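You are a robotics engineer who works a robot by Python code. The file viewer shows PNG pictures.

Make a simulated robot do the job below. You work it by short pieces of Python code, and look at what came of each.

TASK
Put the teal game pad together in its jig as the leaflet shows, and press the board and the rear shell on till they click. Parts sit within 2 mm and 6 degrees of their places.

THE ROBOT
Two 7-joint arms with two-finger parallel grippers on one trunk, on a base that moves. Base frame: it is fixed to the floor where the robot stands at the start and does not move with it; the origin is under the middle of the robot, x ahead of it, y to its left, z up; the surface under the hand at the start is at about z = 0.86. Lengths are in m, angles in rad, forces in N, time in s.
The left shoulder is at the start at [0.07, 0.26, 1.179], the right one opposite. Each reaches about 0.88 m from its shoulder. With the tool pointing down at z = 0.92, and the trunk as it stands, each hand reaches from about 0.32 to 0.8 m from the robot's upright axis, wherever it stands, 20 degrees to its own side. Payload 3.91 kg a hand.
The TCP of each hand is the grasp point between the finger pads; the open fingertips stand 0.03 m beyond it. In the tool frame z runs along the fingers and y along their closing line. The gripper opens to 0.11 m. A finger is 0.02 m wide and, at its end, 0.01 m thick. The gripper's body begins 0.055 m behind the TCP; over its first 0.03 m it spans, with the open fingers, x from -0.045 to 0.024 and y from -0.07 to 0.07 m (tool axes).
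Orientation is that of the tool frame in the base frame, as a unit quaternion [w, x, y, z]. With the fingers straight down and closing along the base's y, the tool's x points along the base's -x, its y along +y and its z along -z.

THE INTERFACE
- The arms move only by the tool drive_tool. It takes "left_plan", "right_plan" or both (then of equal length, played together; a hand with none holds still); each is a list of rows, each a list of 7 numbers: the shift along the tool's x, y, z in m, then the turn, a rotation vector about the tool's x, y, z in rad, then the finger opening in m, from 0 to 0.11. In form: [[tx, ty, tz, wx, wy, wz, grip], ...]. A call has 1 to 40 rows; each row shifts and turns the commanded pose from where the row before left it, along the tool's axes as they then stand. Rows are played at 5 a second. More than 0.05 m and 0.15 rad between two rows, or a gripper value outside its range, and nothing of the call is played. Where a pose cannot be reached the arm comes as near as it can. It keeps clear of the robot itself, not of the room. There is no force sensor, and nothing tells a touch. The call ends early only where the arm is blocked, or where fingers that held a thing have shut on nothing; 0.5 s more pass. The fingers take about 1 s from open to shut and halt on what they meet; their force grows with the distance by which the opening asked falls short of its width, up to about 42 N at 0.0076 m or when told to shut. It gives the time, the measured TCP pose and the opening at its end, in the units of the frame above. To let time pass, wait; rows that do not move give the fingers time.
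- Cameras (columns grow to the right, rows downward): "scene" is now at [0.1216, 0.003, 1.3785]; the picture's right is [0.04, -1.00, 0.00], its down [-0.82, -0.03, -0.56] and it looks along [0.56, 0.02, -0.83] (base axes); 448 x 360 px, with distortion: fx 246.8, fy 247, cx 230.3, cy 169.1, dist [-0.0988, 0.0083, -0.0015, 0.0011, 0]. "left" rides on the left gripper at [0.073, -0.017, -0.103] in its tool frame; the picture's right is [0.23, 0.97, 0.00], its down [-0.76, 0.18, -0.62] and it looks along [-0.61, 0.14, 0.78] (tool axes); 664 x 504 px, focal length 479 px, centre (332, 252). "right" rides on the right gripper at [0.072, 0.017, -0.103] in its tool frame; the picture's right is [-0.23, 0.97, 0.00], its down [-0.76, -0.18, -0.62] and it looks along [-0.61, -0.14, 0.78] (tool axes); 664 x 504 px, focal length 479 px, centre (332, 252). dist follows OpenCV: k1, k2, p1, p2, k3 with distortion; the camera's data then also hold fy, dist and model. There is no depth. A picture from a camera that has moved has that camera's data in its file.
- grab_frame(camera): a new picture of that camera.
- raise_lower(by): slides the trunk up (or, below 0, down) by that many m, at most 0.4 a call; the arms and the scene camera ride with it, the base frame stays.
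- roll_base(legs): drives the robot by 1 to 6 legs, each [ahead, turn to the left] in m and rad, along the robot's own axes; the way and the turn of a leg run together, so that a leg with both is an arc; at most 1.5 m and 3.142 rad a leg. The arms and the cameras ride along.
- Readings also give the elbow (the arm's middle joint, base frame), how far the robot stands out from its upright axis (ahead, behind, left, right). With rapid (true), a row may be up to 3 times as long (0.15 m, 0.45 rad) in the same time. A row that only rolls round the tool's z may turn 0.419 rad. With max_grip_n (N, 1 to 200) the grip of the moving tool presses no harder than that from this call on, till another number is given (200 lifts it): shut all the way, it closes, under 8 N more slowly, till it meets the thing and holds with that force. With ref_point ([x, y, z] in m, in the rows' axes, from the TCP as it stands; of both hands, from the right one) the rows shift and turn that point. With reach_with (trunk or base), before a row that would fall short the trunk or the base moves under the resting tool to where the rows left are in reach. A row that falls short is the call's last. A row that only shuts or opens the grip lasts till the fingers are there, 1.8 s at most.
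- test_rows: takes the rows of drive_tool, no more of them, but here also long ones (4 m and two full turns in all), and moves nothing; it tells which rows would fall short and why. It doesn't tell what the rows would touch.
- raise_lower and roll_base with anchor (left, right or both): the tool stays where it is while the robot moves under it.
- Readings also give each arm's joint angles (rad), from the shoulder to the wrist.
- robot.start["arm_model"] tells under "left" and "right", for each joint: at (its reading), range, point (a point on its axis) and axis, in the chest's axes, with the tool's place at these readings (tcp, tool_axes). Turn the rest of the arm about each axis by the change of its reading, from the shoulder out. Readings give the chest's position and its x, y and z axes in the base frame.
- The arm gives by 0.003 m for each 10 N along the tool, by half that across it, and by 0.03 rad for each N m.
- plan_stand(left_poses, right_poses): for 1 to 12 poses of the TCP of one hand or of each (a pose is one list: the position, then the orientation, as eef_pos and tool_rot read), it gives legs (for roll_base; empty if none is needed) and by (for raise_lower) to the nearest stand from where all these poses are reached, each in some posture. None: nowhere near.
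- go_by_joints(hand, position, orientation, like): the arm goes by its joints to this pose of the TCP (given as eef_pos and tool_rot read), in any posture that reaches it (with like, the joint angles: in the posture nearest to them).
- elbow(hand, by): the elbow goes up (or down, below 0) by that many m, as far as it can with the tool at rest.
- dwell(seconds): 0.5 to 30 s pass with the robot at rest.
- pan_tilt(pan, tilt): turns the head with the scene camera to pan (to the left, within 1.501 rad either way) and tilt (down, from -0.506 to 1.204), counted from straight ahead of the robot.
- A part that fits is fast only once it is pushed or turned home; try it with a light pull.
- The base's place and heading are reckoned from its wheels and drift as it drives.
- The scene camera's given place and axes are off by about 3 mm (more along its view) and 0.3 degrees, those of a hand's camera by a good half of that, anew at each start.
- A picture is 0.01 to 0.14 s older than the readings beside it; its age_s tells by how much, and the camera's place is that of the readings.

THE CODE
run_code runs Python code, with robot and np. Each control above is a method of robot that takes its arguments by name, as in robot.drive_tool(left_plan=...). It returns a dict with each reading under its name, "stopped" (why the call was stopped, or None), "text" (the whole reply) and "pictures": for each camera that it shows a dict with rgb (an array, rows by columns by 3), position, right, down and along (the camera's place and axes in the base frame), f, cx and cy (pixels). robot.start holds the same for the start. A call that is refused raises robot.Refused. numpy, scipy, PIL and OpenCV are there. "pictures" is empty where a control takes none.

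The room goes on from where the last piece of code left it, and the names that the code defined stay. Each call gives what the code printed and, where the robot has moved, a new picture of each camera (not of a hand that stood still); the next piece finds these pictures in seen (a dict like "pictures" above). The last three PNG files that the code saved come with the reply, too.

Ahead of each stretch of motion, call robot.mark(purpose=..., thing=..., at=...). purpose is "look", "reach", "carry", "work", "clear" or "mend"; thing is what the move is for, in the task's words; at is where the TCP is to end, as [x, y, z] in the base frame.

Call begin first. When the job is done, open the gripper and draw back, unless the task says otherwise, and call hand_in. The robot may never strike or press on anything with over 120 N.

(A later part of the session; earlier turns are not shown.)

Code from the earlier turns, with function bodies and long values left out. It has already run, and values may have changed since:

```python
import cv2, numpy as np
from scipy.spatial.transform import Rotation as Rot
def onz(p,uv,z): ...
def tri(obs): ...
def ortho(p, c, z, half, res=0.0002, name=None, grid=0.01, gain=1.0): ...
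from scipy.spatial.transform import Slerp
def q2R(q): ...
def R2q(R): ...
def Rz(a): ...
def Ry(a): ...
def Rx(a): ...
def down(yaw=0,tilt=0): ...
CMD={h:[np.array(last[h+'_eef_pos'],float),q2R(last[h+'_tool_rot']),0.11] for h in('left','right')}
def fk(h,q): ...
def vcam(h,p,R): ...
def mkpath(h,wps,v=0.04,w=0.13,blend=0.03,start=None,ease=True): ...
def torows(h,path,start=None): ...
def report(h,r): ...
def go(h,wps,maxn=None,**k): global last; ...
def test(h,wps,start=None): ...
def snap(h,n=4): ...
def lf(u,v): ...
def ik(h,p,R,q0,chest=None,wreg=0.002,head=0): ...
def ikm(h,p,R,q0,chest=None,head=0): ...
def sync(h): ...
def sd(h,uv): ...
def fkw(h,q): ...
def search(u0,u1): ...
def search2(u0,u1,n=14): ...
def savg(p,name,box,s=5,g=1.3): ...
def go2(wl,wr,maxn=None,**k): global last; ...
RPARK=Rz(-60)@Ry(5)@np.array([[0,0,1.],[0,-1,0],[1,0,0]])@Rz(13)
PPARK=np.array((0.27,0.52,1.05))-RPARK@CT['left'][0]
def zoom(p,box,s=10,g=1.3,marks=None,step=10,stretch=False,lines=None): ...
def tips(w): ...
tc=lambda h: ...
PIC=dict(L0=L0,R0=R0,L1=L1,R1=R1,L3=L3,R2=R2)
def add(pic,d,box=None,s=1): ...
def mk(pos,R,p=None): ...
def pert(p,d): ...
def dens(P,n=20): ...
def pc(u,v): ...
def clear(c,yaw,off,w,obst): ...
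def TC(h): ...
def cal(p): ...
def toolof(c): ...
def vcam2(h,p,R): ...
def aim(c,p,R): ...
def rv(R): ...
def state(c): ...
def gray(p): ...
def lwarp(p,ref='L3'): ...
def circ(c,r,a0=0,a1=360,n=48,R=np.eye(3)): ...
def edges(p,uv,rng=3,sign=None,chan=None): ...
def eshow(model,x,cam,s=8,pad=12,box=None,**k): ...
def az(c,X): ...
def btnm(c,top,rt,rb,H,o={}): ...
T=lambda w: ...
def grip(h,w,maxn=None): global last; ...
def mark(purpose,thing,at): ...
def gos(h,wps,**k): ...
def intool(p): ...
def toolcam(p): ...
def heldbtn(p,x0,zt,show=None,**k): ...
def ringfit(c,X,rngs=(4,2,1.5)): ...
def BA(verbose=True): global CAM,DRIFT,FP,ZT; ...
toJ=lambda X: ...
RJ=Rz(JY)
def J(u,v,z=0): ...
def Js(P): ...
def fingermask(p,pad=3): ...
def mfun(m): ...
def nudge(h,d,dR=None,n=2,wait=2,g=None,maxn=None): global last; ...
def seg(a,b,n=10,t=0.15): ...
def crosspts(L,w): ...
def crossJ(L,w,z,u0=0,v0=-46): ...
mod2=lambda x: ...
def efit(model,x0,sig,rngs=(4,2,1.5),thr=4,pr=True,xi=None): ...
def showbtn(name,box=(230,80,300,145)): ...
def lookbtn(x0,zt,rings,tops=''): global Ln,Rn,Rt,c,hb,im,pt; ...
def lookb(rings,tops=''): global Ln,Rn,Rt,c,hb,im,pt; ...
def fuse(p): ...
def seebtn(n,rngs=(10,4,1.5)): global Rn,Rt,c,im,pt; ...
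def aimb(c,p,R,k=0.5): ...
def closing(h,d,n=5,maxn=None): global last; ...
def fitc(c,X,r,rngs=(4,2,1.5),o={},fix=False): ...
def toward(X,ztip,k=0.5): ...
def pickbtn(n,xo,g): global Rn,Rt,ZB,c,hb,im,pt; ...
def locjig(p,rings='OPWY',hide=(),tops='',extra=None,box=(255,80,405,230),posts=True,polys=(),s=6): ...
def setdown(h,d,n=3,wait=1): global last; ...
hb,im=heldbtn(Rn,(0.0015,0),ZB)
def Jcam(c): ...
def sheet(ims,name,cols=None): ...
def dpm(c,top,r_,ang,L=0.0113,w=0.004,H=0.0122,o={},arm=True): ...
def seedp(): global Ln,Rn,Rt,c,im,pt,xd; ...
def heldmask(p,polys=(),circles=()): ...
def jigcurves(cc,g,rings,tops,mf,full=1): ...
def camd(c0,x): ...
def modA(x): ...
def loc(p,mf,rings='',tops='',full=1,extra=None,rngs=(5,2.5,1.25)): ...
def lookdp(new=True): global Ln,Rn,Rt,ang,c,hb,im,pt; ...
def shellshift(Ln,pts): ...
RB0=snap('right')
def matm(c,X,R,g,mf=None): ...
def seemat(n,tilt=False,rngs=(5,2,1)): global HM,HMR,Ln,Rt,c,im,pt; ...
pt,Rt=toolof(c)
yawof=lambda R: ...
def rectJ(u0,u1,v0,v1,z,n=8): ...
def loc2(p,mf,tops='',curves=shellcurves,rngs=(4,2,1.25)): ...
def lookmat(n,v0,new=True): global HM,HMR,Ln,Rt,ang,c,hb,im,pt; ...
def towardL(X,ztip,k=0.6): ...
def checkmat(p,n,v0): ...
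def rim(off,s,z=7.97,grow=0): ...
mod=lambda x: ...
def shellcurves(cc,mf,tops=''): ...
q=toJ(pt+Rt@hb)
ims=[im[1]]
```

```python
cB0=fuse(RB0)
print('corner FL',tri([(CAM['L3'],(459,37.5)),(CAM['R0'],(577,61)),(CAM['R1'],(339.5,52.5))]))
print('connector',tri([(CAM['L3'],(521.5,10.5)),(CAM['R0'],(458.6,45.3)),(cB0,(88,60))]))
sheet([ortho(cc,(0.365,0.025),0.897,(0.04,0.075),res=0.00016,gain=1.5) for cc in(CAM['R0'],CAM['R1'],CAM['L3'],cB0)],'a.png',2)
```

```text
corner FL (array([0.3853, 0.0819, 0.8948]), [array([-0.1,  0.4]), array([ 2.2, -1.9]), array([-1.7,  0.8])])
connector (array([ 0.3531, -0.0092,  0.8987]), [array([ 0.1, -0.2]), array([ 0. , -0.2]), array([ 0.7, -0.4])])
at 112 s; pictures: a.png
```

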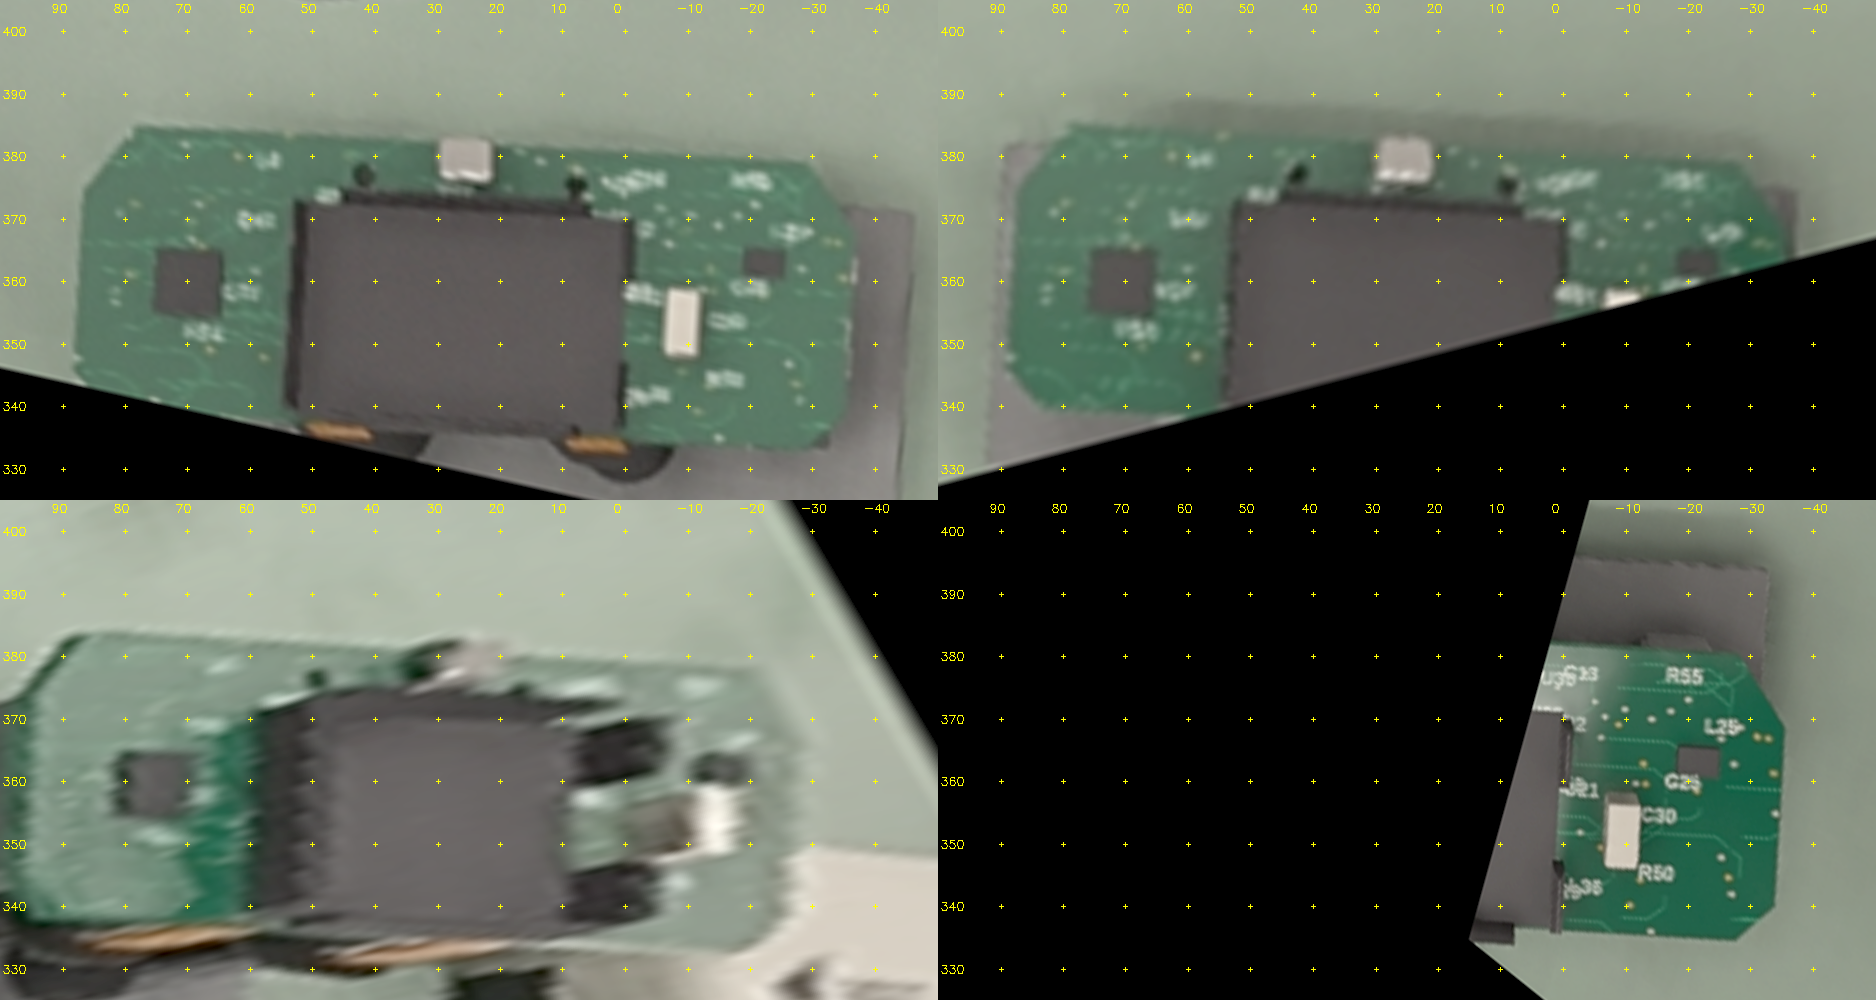

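```python
Rg=down(-92.7);tg=np.array([0.358,0.026,0.958]);p0=CMD['left'][0]
wl=[(p0+[0,0,0.045],None,None,0.02),((0.39,0.36,0.99),Slerp([0,1],Rot.from_matrix([CMD['left'][1],RPARK]))(0.45).as_matrix(),0.08),(PPARK,RPARK,0.11)]
wr=[(tg,Rg,0.062)]
a=test('left',wl)
if 'every row' in a['text']:
    mark("reach","board",tg-[0,0,0.035])
    r=go2(wl,wr,w=0.145)
    RB1=snap('right',6);cB1=fuse(RB1);state(cB1);L14=snap('left');state(fuse(L14))
    sheet([zoom(RB1,(200,0,460,290),s=4),zoom(L14,(210,35,450,185),s=4)],'a.png')
```

```text
every row is in reach
left t 115.5 pos [0.3156 0.437  0.9684] err mm [-1.4  2.   0.8] rot err deg [-0.12 -0.03 -0.03] w 0.1078 q [0.949, 0.963, -1.689, 1.48, 0.051, 0.97, -2.468] chest z 1.3186 stopped None
right t 115.5 pos [0.3566 0.0247 0.9582] err mm [-1.4 -1.3  0.2] rot err deg [-0.17 -0.16  0.11] w 0.0618 q [1.581, 0.255, -2.047, 2.354, -1.216, -0.319, -0.572] chest z 1.3186 stopped None
tool [0.3565 0.0253 0.9591] tip z 0.9291 -cmd [-1.52 -0.67  1.07] [-0.16 -0.14  0.11] yaw -92.59 z axis [ 0.0024 -0.0028 -1.    ]
tool [0.3152 0.4371 0.9678] tip z 0.9652 -cmd [-1.84  2.15  0.26] [-0.16  0.14  0.01] yaw 50.71 z axis [ 0.498  -0.8629 -0.0859]
at 116 s; pictures: scene, right, left, a.png
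```

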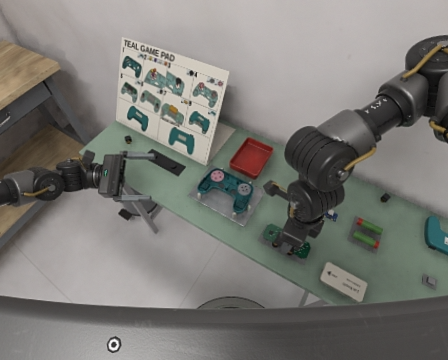

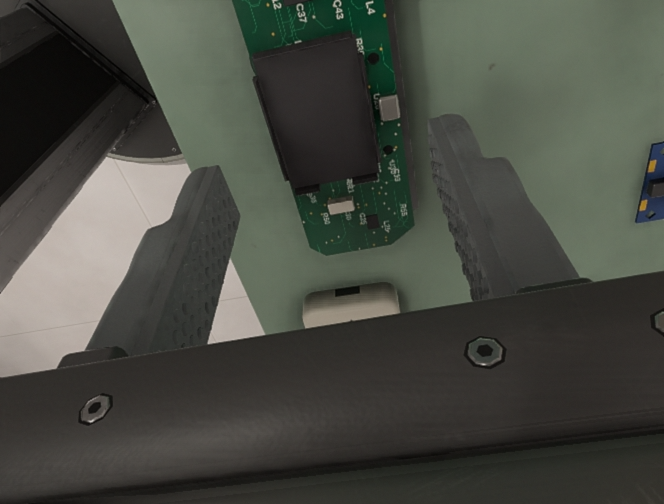

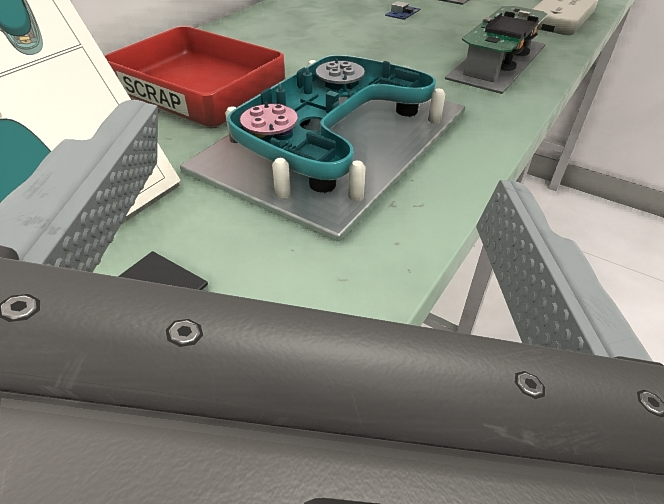

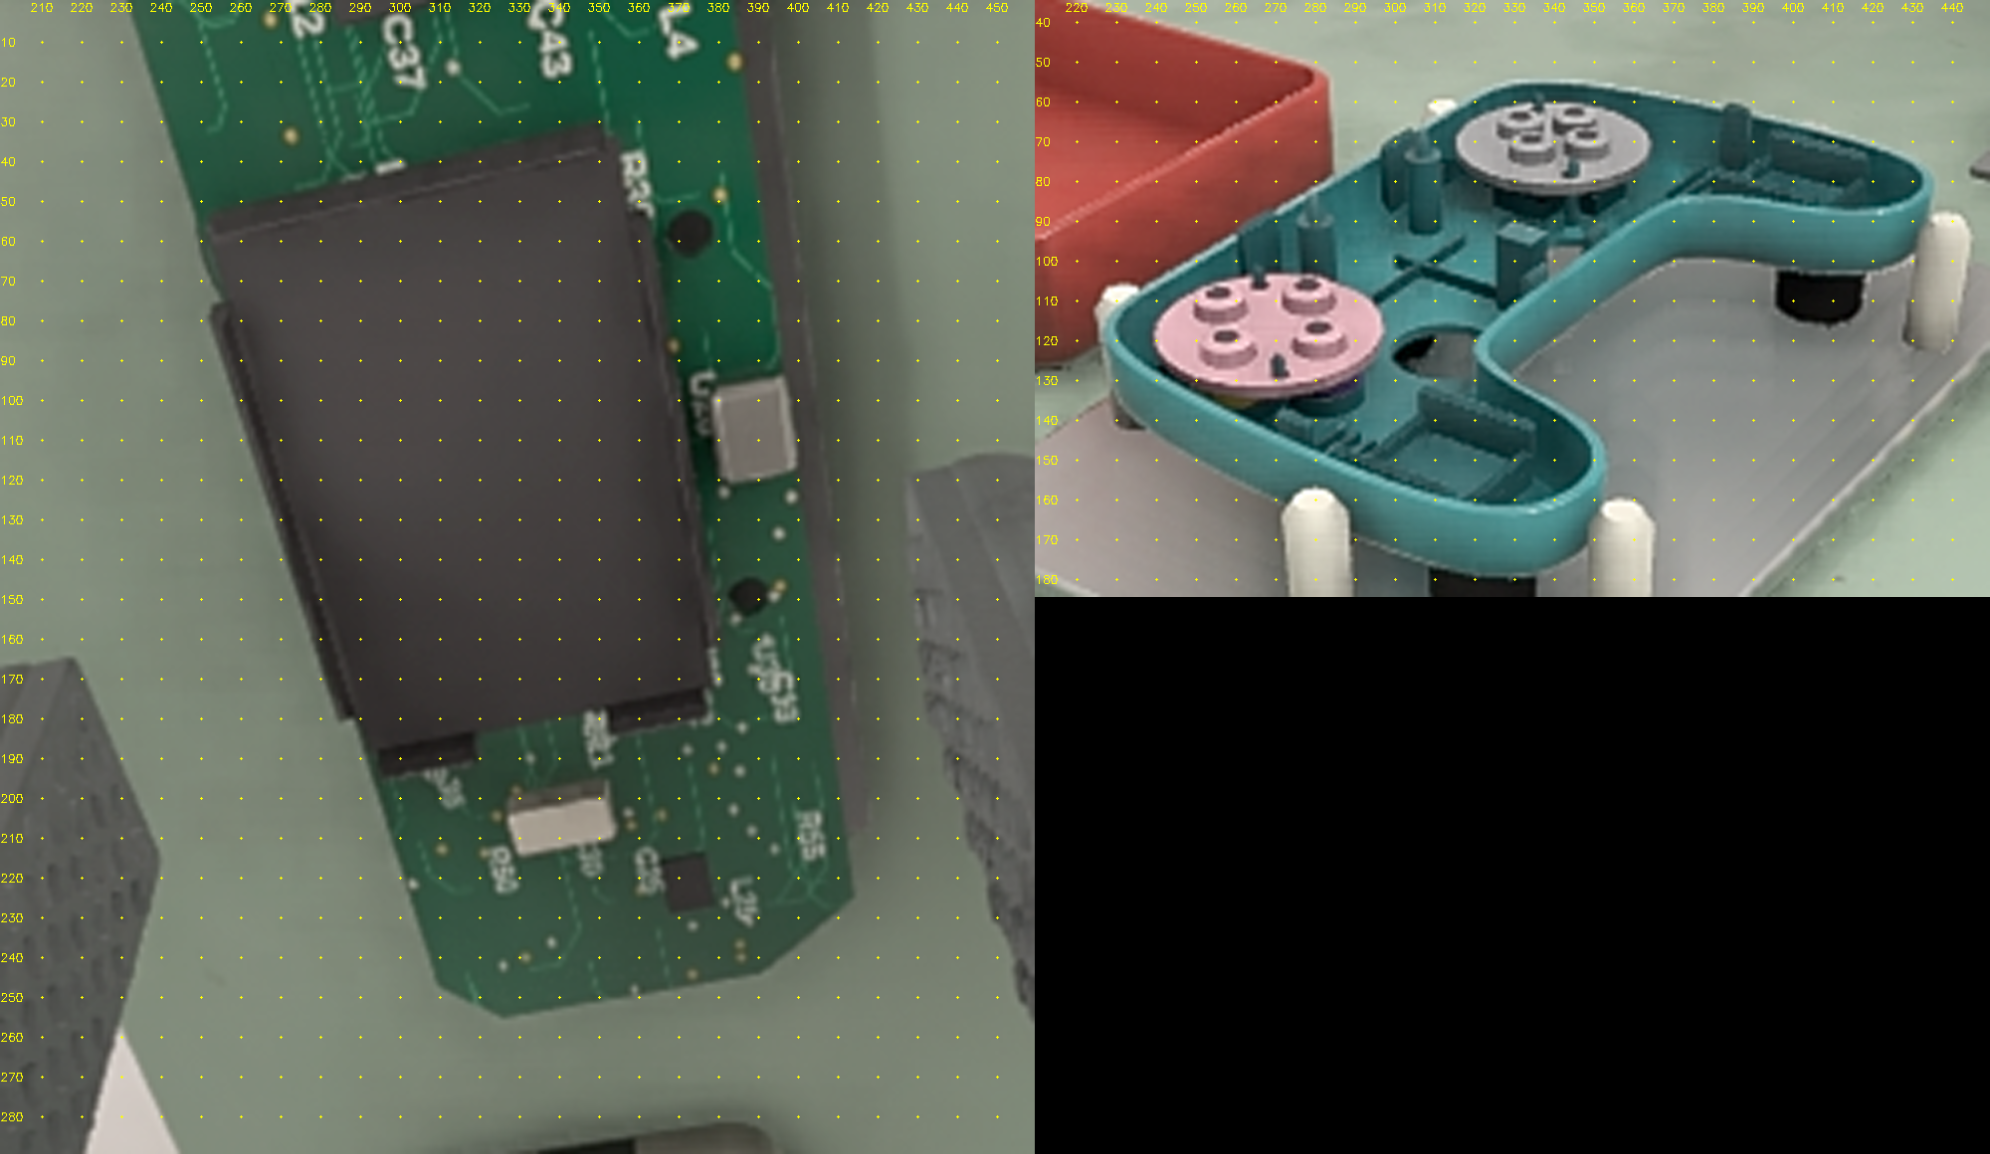

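```python
import inspect
from PIL import Image
Image.fromarray(RB1['rgb'].astype(np.uint8)).resize((1328,1008),Image.BICUBIC).save('a.png')
```

```text
at 116 s; pictures: a.png
```

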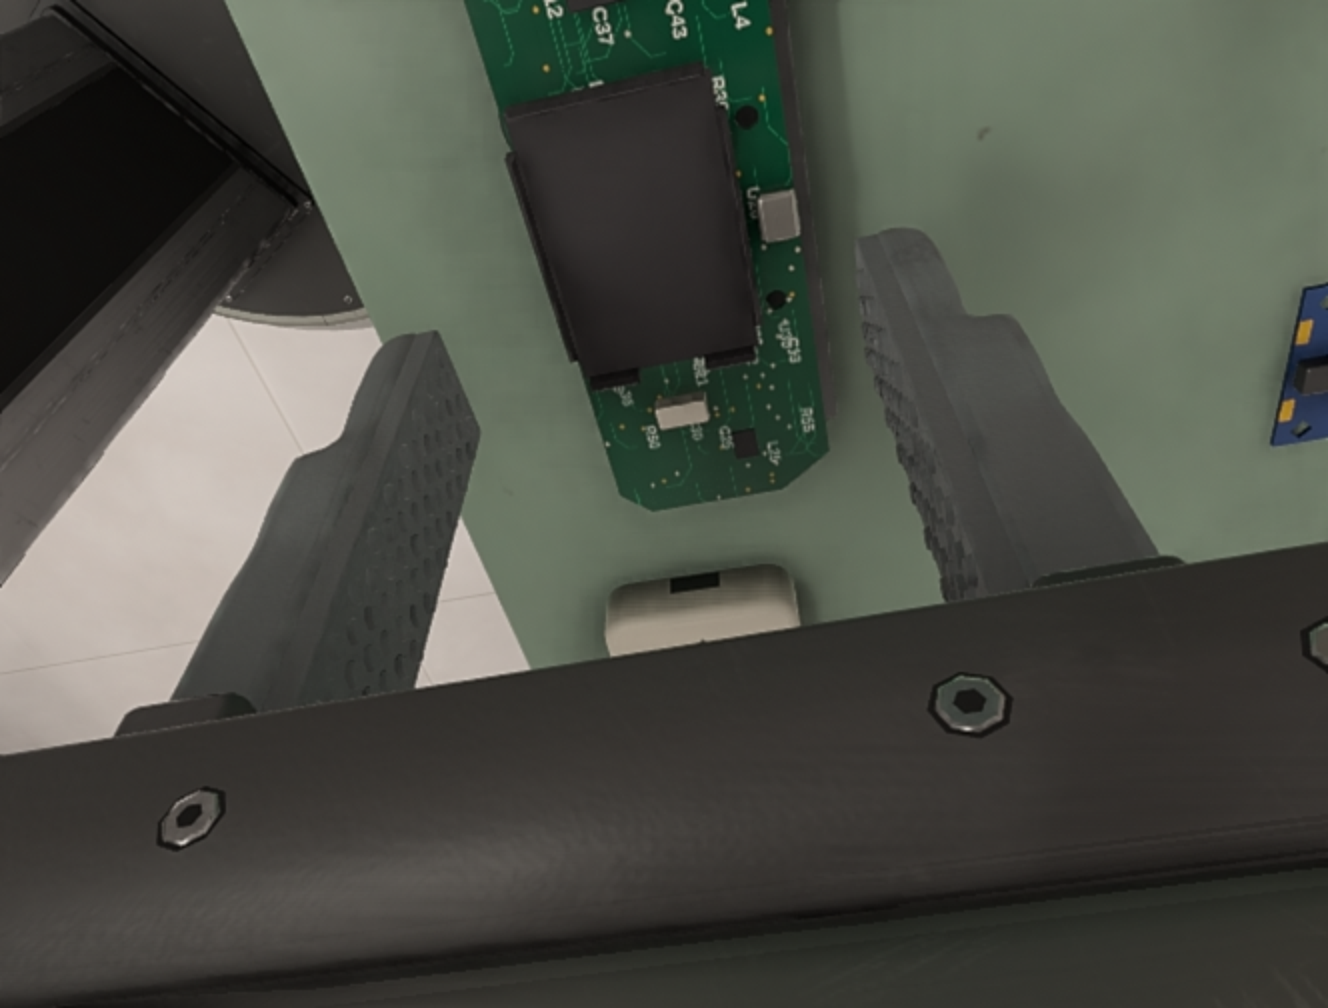

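```python
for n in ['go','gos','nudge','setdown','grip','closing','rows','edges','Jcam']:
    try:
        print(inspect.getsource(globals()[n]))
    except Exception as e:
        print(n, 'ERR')
sheet([zoom(RB1,(225,0,430,270),s=6,g=1.6)],'a.png')
L14w=lwarp(L14)
sheet([zoom(L14w,(430,0,560,100),s=8,g=1.5),zoom(cB0,(0,0,664,504),s=1,step=50)],'b.png')
```

```text
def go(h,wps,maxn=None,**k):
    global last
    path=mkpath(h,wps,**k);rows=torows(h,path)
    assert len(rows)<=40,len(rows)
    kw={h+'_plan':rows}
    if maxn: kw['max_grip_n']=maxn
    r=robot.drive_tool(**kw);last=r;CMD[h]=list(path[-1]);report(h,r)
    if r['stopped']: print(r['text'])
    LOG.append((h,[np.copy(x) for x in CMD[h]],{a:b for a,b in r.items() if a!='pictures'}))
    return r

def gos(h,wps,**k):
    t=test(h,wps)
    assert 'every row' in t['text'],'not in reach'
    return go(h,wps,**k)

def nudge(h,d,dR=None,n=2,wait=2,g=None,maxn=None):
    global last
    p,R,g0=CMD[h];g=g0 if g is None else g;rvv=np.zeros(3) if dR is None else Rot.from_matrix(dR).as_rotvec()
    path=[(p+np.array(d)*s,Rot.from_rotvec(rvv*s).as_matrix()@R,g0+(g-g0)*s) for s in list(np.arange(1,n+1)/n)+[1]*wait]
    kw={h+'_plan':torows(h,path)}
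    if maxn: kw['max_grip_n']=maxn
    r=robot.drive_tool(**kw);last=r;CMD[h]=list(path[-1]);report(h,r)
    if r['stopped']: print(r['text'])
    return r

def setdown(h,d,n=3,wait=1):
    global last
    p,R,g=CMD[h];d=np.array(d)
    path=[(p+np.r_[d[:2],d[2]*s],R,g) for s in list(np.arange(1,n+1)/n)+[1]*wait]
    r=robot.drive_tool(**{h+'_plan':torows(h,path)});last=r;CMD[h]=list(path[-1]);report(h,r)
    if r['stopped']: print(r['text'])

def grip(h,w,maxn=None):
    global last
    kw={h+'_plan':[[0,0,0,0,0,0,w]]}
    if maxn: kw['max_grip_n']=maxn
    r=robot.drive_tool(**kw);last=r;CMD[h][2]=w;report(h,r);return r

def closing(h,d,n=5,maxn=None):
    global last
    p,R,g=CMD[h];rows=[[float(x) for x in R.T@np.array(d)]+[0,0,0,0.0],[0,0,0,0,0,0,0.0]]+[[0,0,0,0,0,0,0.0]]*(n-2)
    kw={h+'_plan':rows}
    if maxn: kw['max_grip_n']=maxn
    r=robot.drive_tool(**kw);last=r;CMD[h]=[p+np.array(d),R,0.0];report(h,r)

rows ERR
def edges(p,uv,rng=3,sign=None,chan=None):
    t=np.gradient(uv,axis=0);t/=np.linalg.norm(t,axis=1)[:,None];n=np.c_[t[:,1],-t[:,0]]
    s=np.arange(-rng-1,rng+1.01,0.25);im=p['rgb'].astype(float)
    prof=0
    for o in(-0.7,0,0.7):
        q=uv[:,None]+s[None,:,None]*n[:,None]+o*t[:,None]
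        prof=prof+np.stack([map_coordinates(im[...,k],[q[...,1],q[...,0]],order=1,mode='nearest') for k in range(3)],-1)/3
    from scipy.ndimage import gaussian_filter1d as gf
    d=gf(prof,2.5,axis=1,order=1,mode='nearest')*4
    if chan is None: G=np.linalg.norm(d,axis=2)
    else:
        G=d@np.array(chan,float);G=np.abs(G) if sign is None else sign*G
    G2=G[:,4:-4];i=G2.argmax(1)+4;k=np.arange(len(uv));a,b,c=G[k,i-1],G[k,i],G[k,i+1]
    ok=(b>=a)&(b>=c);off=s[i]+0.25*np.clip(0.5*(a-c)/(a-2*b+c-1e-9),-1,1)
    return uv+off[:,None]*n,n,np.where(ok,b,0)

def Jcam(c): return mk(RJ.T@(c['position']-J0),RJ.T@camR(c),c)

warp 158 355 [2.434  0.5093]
at 116 s; pictures: a.png, b.png
```

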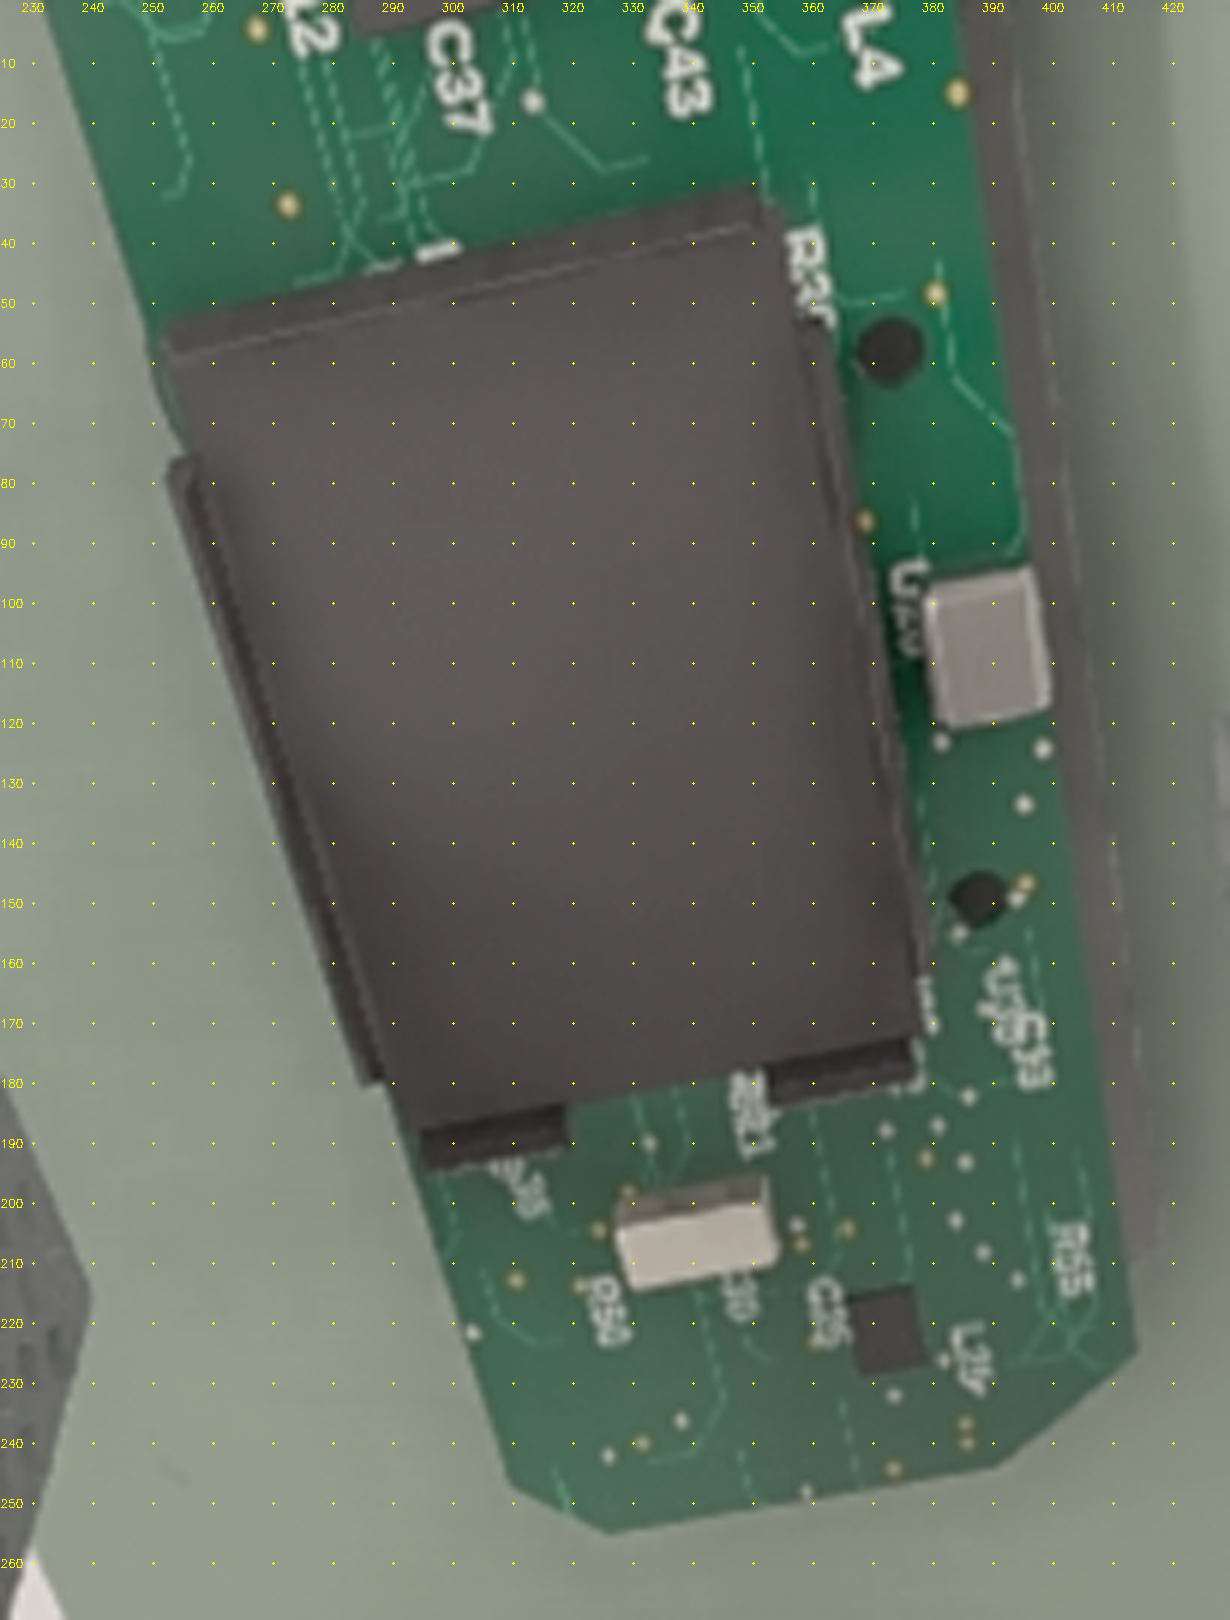

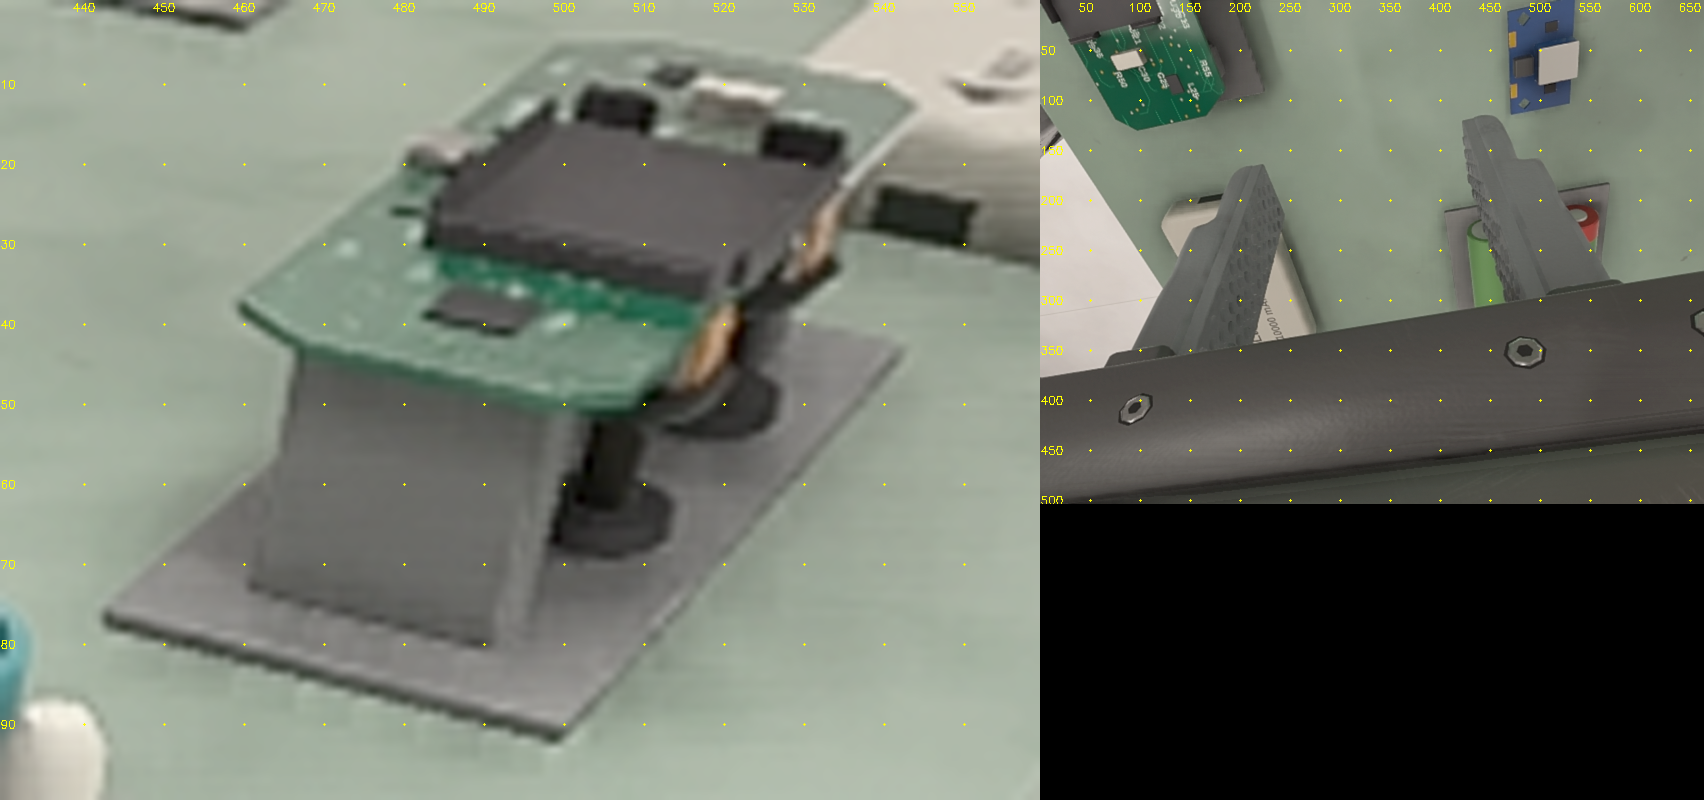

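```python
def ncc(a,b):
    a=a-cv2.GaussianBlur(a,(0,0),8);b=b-cv2.GaussianBlur(b,(0,0),8)
    m=cv2.matchTemplate(a,b[10:-10,10:-10],cv2.TM_CCOEFF_NORMED);i=np.unravel_index(m.argmax(),m.shape);return m.max().round(3),np.array(i)-10,m[10,10].round(3)
for z in np.arange(0.891,0.8975,0.0005):
    A=[ortho(c,(0.361,-0.026),z,(0.014,0.008),0.0001,grid=0).mean(2).astype(np.float32) for c in(cB1,cB0)]
    h=onz(cB1,[(372.7,58.2),(387.5,149)],z)
    print(round(z,4),ncc(*A),np.linalg.norm(h[0]-h[1]))
sheet([ortho(cB1,(0.359,0.026),0.894,(0.035,0.075),0.0001,gain=1.6),ortho(L14w,(0.359,0.026),0.894,(0.035,0.075),0.0001,gain=1.3)],'a.png',1)
```

```text
Traceback (most recent call last):
  File "code94", line 6, in <module>
    h=onz(cB1,[(372.7,58.2),(387.5,149)],z)
  File "code4", line 12, in onz
    o,d=ray(p,uv); return o+d*(z-o[2])/d[2]
        ~~~^^^^^^
  File "code4", line 10, in ray
    d=camR(p)@np.array([n[0],n[1],1]); return np.array(p['position'],float),d/np.linalg.norm(d)
              ~~~~~~~~^^^^^^^^^^^^^^^
ValueError: setting an array element with a sequence. The requested array has an inhomogeneous shape after 1 dimensions. The detected shape was (3,) + inhomogeneous part.
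at 116 s; pictures: none, as the robot has not moved
```

```python
onzs=lambda c,uvs,z:np.array([onz(c,u,z) for u in uvs])
for z in np.arange(0.891,0.8975,0.0005):
    A=[ortho(c,(0.361,-0.026),z,(0.014,0.008),0.0001,grid=0).mean(2).astype(np.float32) for c in(cB1,cB0)]
    h=onzs(cB1,[(372.7,58.2),(387.5,149)],z)
    print(round(z,4),ncc(*A),np.linalg.norm(h[0]-h[1]))
sheet([ortho(cB1,(0.359,0.026),0.894,(0.035,0.075),0.0001,gain=1.6),ortho(L14w,(0.359,0.026),0.894,(0.035,0.075),0.0001,gain=1.3)],'a.png',1)
```

```text
0.891 (np.float32(0.094), array([-3,  9]), np.float32(-0.067)) 0.034628217141828746
0.8915 (np.float32(0.094), array([-1,  7]), np.float32(-0.004)) 0.03452546600957964
0.892 (np.float32(0.247), array([-10,   3]), np.float32(0.039)) 0.034422714877330514
0.8925 (np.float32(0.578), array([-10,   0]), np.float32(0.032)) 0.03431996374508143
0.893 (np.float32(0.837), array([-10,  -2]), np.float32(-0.035)) 0.0342172126128323
0.8935 (np.float32(0.886), array([-9, -5]), np.float32(-0.104)) 0.03411446148058321
0.894 (np.float32(0.893), array([-7, -7]), np.float32(-0.103)) 0.03401171034833409
0.8945 (np.float32(0.893), array([-5, -9]), np.float32(-0.032)) 0.03390895921608498
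0.895 (np.float32(0.844), array([ -3, -10]), np.float32(0.05)) 0.03380620808383588
0.8955 (np.float32(0.654), array([ -1, -10]), np.float32(0.074)) 0.033703456951586774
0.896 (np.float32(0.418), array([  1, -10]), np.float32(0.043)) 0.03360070581933765
0.8965 (np.float32(0.21), array([  3, -10]), np.float32(0.012)) 0.03349795468708855
0.897 (np.float32(0.114), array([6, 0]), np.float32(0.01)) 0.03339520355483943
at 116 s; pictures: a.png
```

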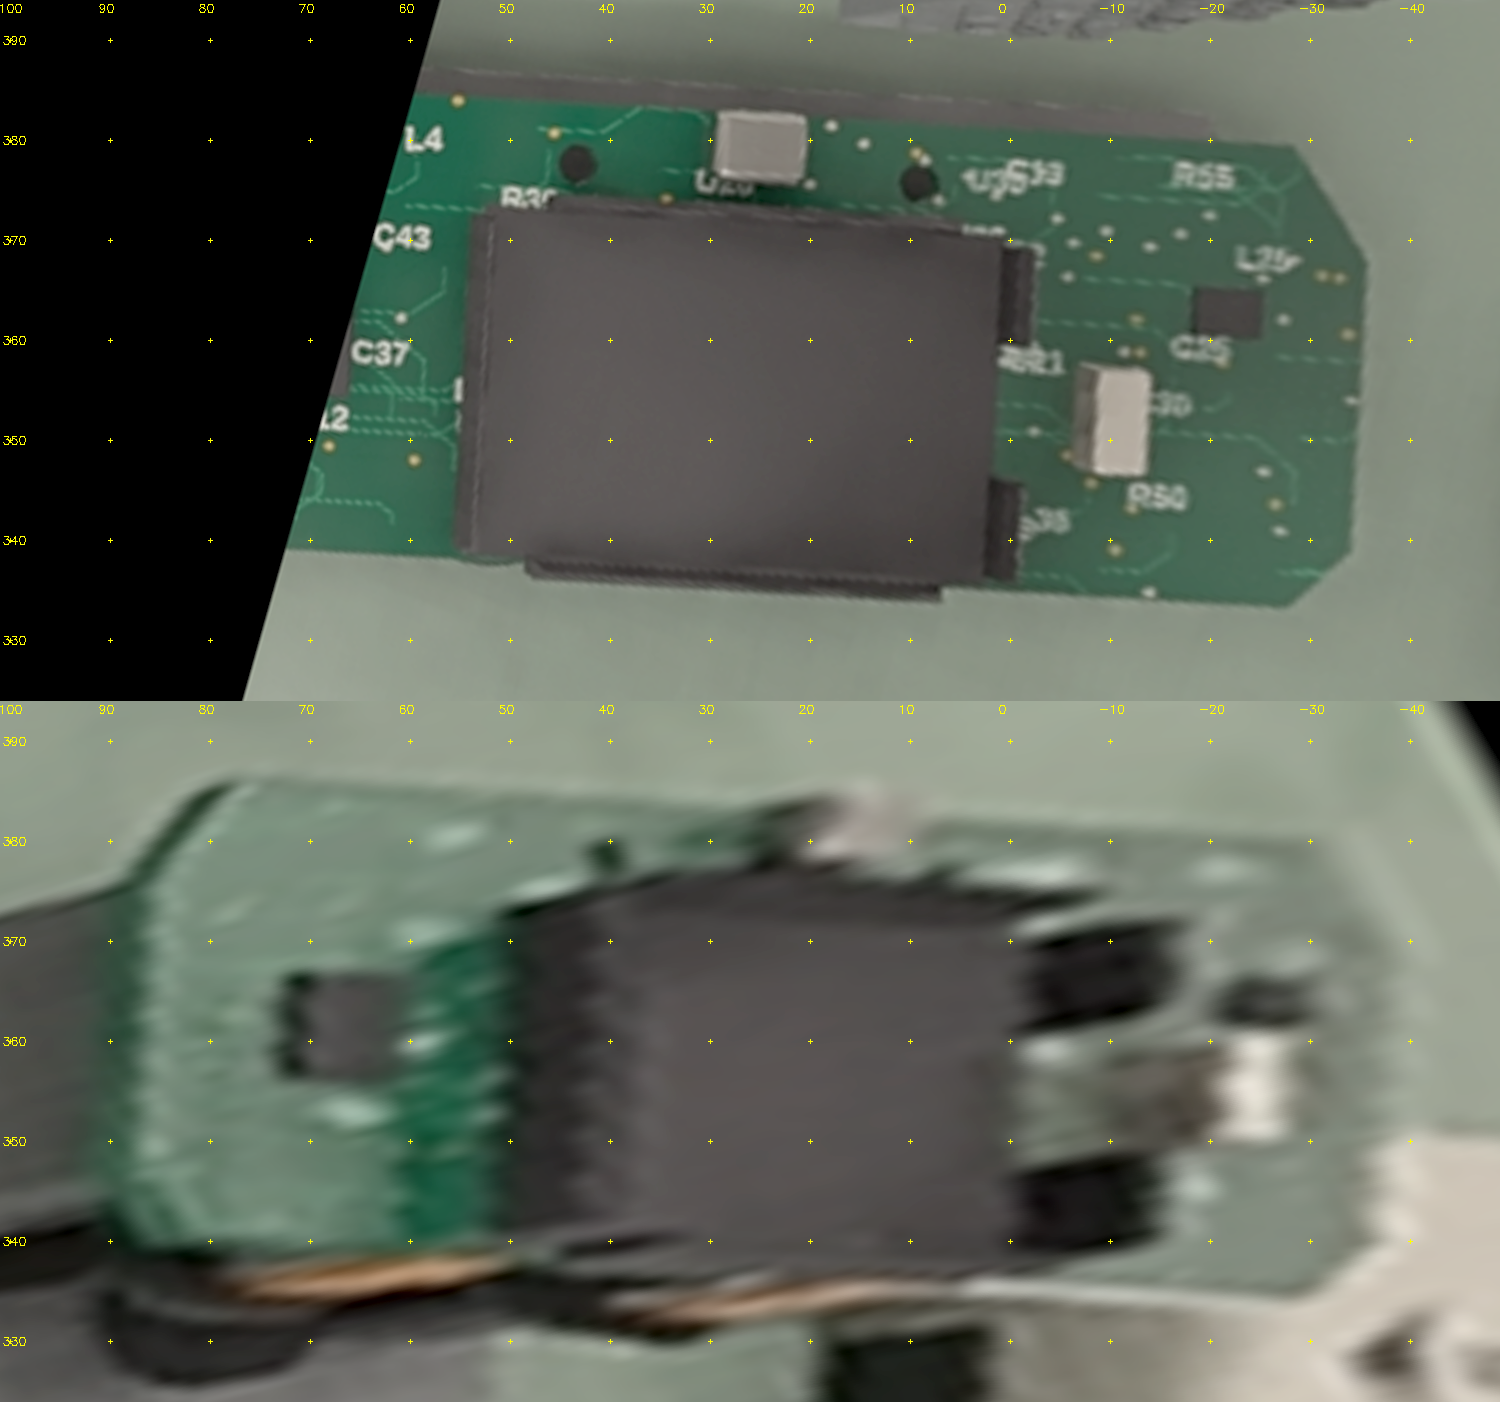

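```python
def Bp(pose,P):
    R=Rz(pose[3])@(Ry(pose[4])@Rx(pose[5]) if len(pose)>4 else np.eye(3));return np.array(pose[:3])+np.array(P,float)/1000@R.T
# board frame: same origin as J, z=0 at the board top
def bcurves(s,left=True):
    uf,un,ve,rh,a1,b1,a2,b2=s
    C=[circ((12.06,17,0),rh,n=20),circ((12.06,-17,0),rh,n=20),seg((uf,-50,0),(uf,-10,0),20,0),seg((uf,7,0),(uf,30,0),14,0),seg((un,-54,0),(un,-28,0),14,0),seg((un,32,0),(un,42,0),8,0),
       seg((a2,-ve,0),(a1,-ve,0),14),seg((a1,-ve,0),(uf,-b1,0),8),seg((un,-b2,0),(a2,-ve,0),6)]
    return C
def mod(x): return [(cB1,Bp([x[0],x[1],x[2],x[3]],c)) for c in bcurves(x[4:])]
x=efit(mod,[0.3648,0.027,0.894,-3.2,17.6,-28.4,61.8,1.9,6.5,54,-22.5,55.5],[.002,.002,.002,1]+[1]*8,thr=3)
BS=x[4:];BP0=x[:4]
sheet([eshow(mod,x,cB1,box=(225,0,430,270),s=5,g=1.6)],'a.png')
print([k for k in PIC],[k for k in CAM])
import glob,os
print(sorted(glob.glob('*.png')))
```

```text
fit [  0.3646   0.0273   0.895   -3.3472  18.025  -27.9134  61.98     1.8919   6.9944  54.086  -21.9638  56.0869] sd [0.     0.0001 0.0003 0.0287 0.0428 0.0918 0.1451 0.0275 0.2471 0.2014 0.2402 0.246 ] n 124 med|res| 0.09 inl 0.96
['L0', 'R0', 'L1', 'R1', 'L3', 'R2', 'R5', 'R3', 'R8', 'R9', 'R10', 'R11', 'L12', 'L13'] ['L0', 'R0', 'L1', 'R1', 'L3', 'R2', 'R5', 'R3']
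['a.png', 'b.png', 'c.png', 'l.png', 'o.png', 'r.png', 's.png', 's1.png']
at 116 s; pictures: a.png
```

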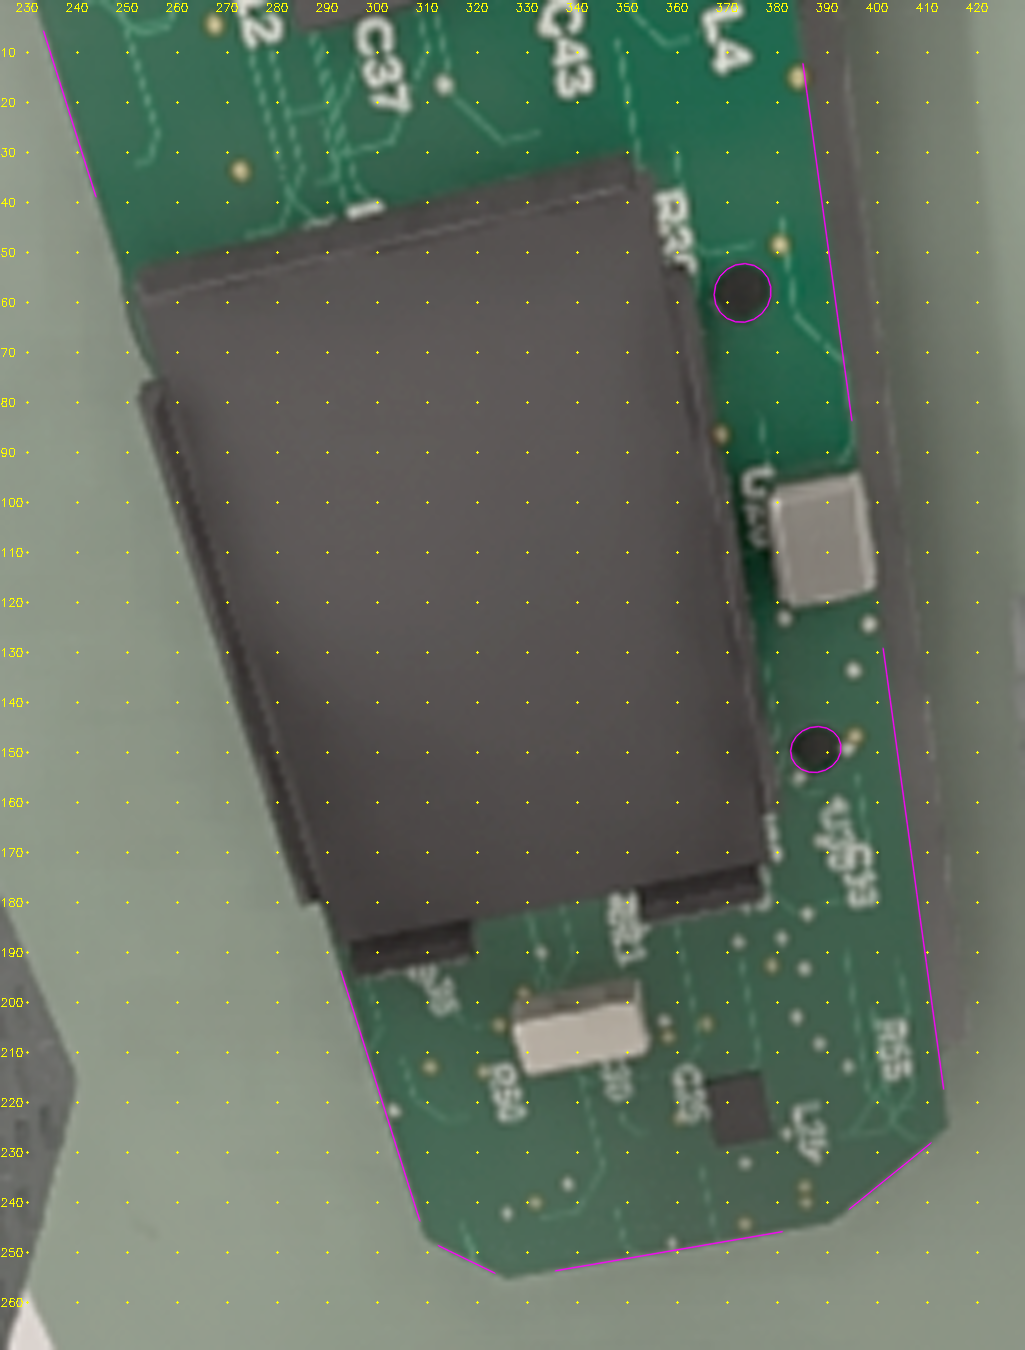

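```python
BS=[18.06,-27.94,62,1.9,7.06,54,-21.94,56]
def mod(x): return [(cB1,Bp(x,c)) for c in bcurves(BS)]
BP0=efit(mod,BP0,[.002,.002,.002,1],thr=3)
xx=efit(mod,np.r_[BP0,0,0],[.002,.002,.002,1,1,1],thr=3)
state(cB1);print(Bp(BP0,[(-5,0,0)]))
ims=[]
for k in ['L0','L1']:
    ims.append(PIC[k]['rgb'])
sheet(ims,'a.png')
sheet([np.array(Image.open(f).convert('RGB').resize((900,int(900*Image.open(f).size[1]/Image.open(f).size[0])))) for f in ['l.png','s1.png']],'b.png')
```

```text
fit [ 0.3646  0.0272  0.8949 -3.3486] sd [0.     0.0001 0.0001 0.0281] n 124 med|res| 0.10 inl 0.95
fit [ 0.3646  0.0272  0.8948 -3.3436 -0.038  -0.0811] sd [0.     0.0001 0.0001 0.0287 0.2218 0.0762] n 124 med|res| 0.10 inl 0.95
tool [0.3565 0.0253 0.9591] tip z 0.9291 -cmd [-1.52 -0.67  1.07] [-0.16 -0.14  0.11] yaw -92.59 z axis [ 0.0024 -0.0028 -1.    ]
[[0.3596 0.0275 0.8949]]
at 116 s; pictures: a.png, b.png
```

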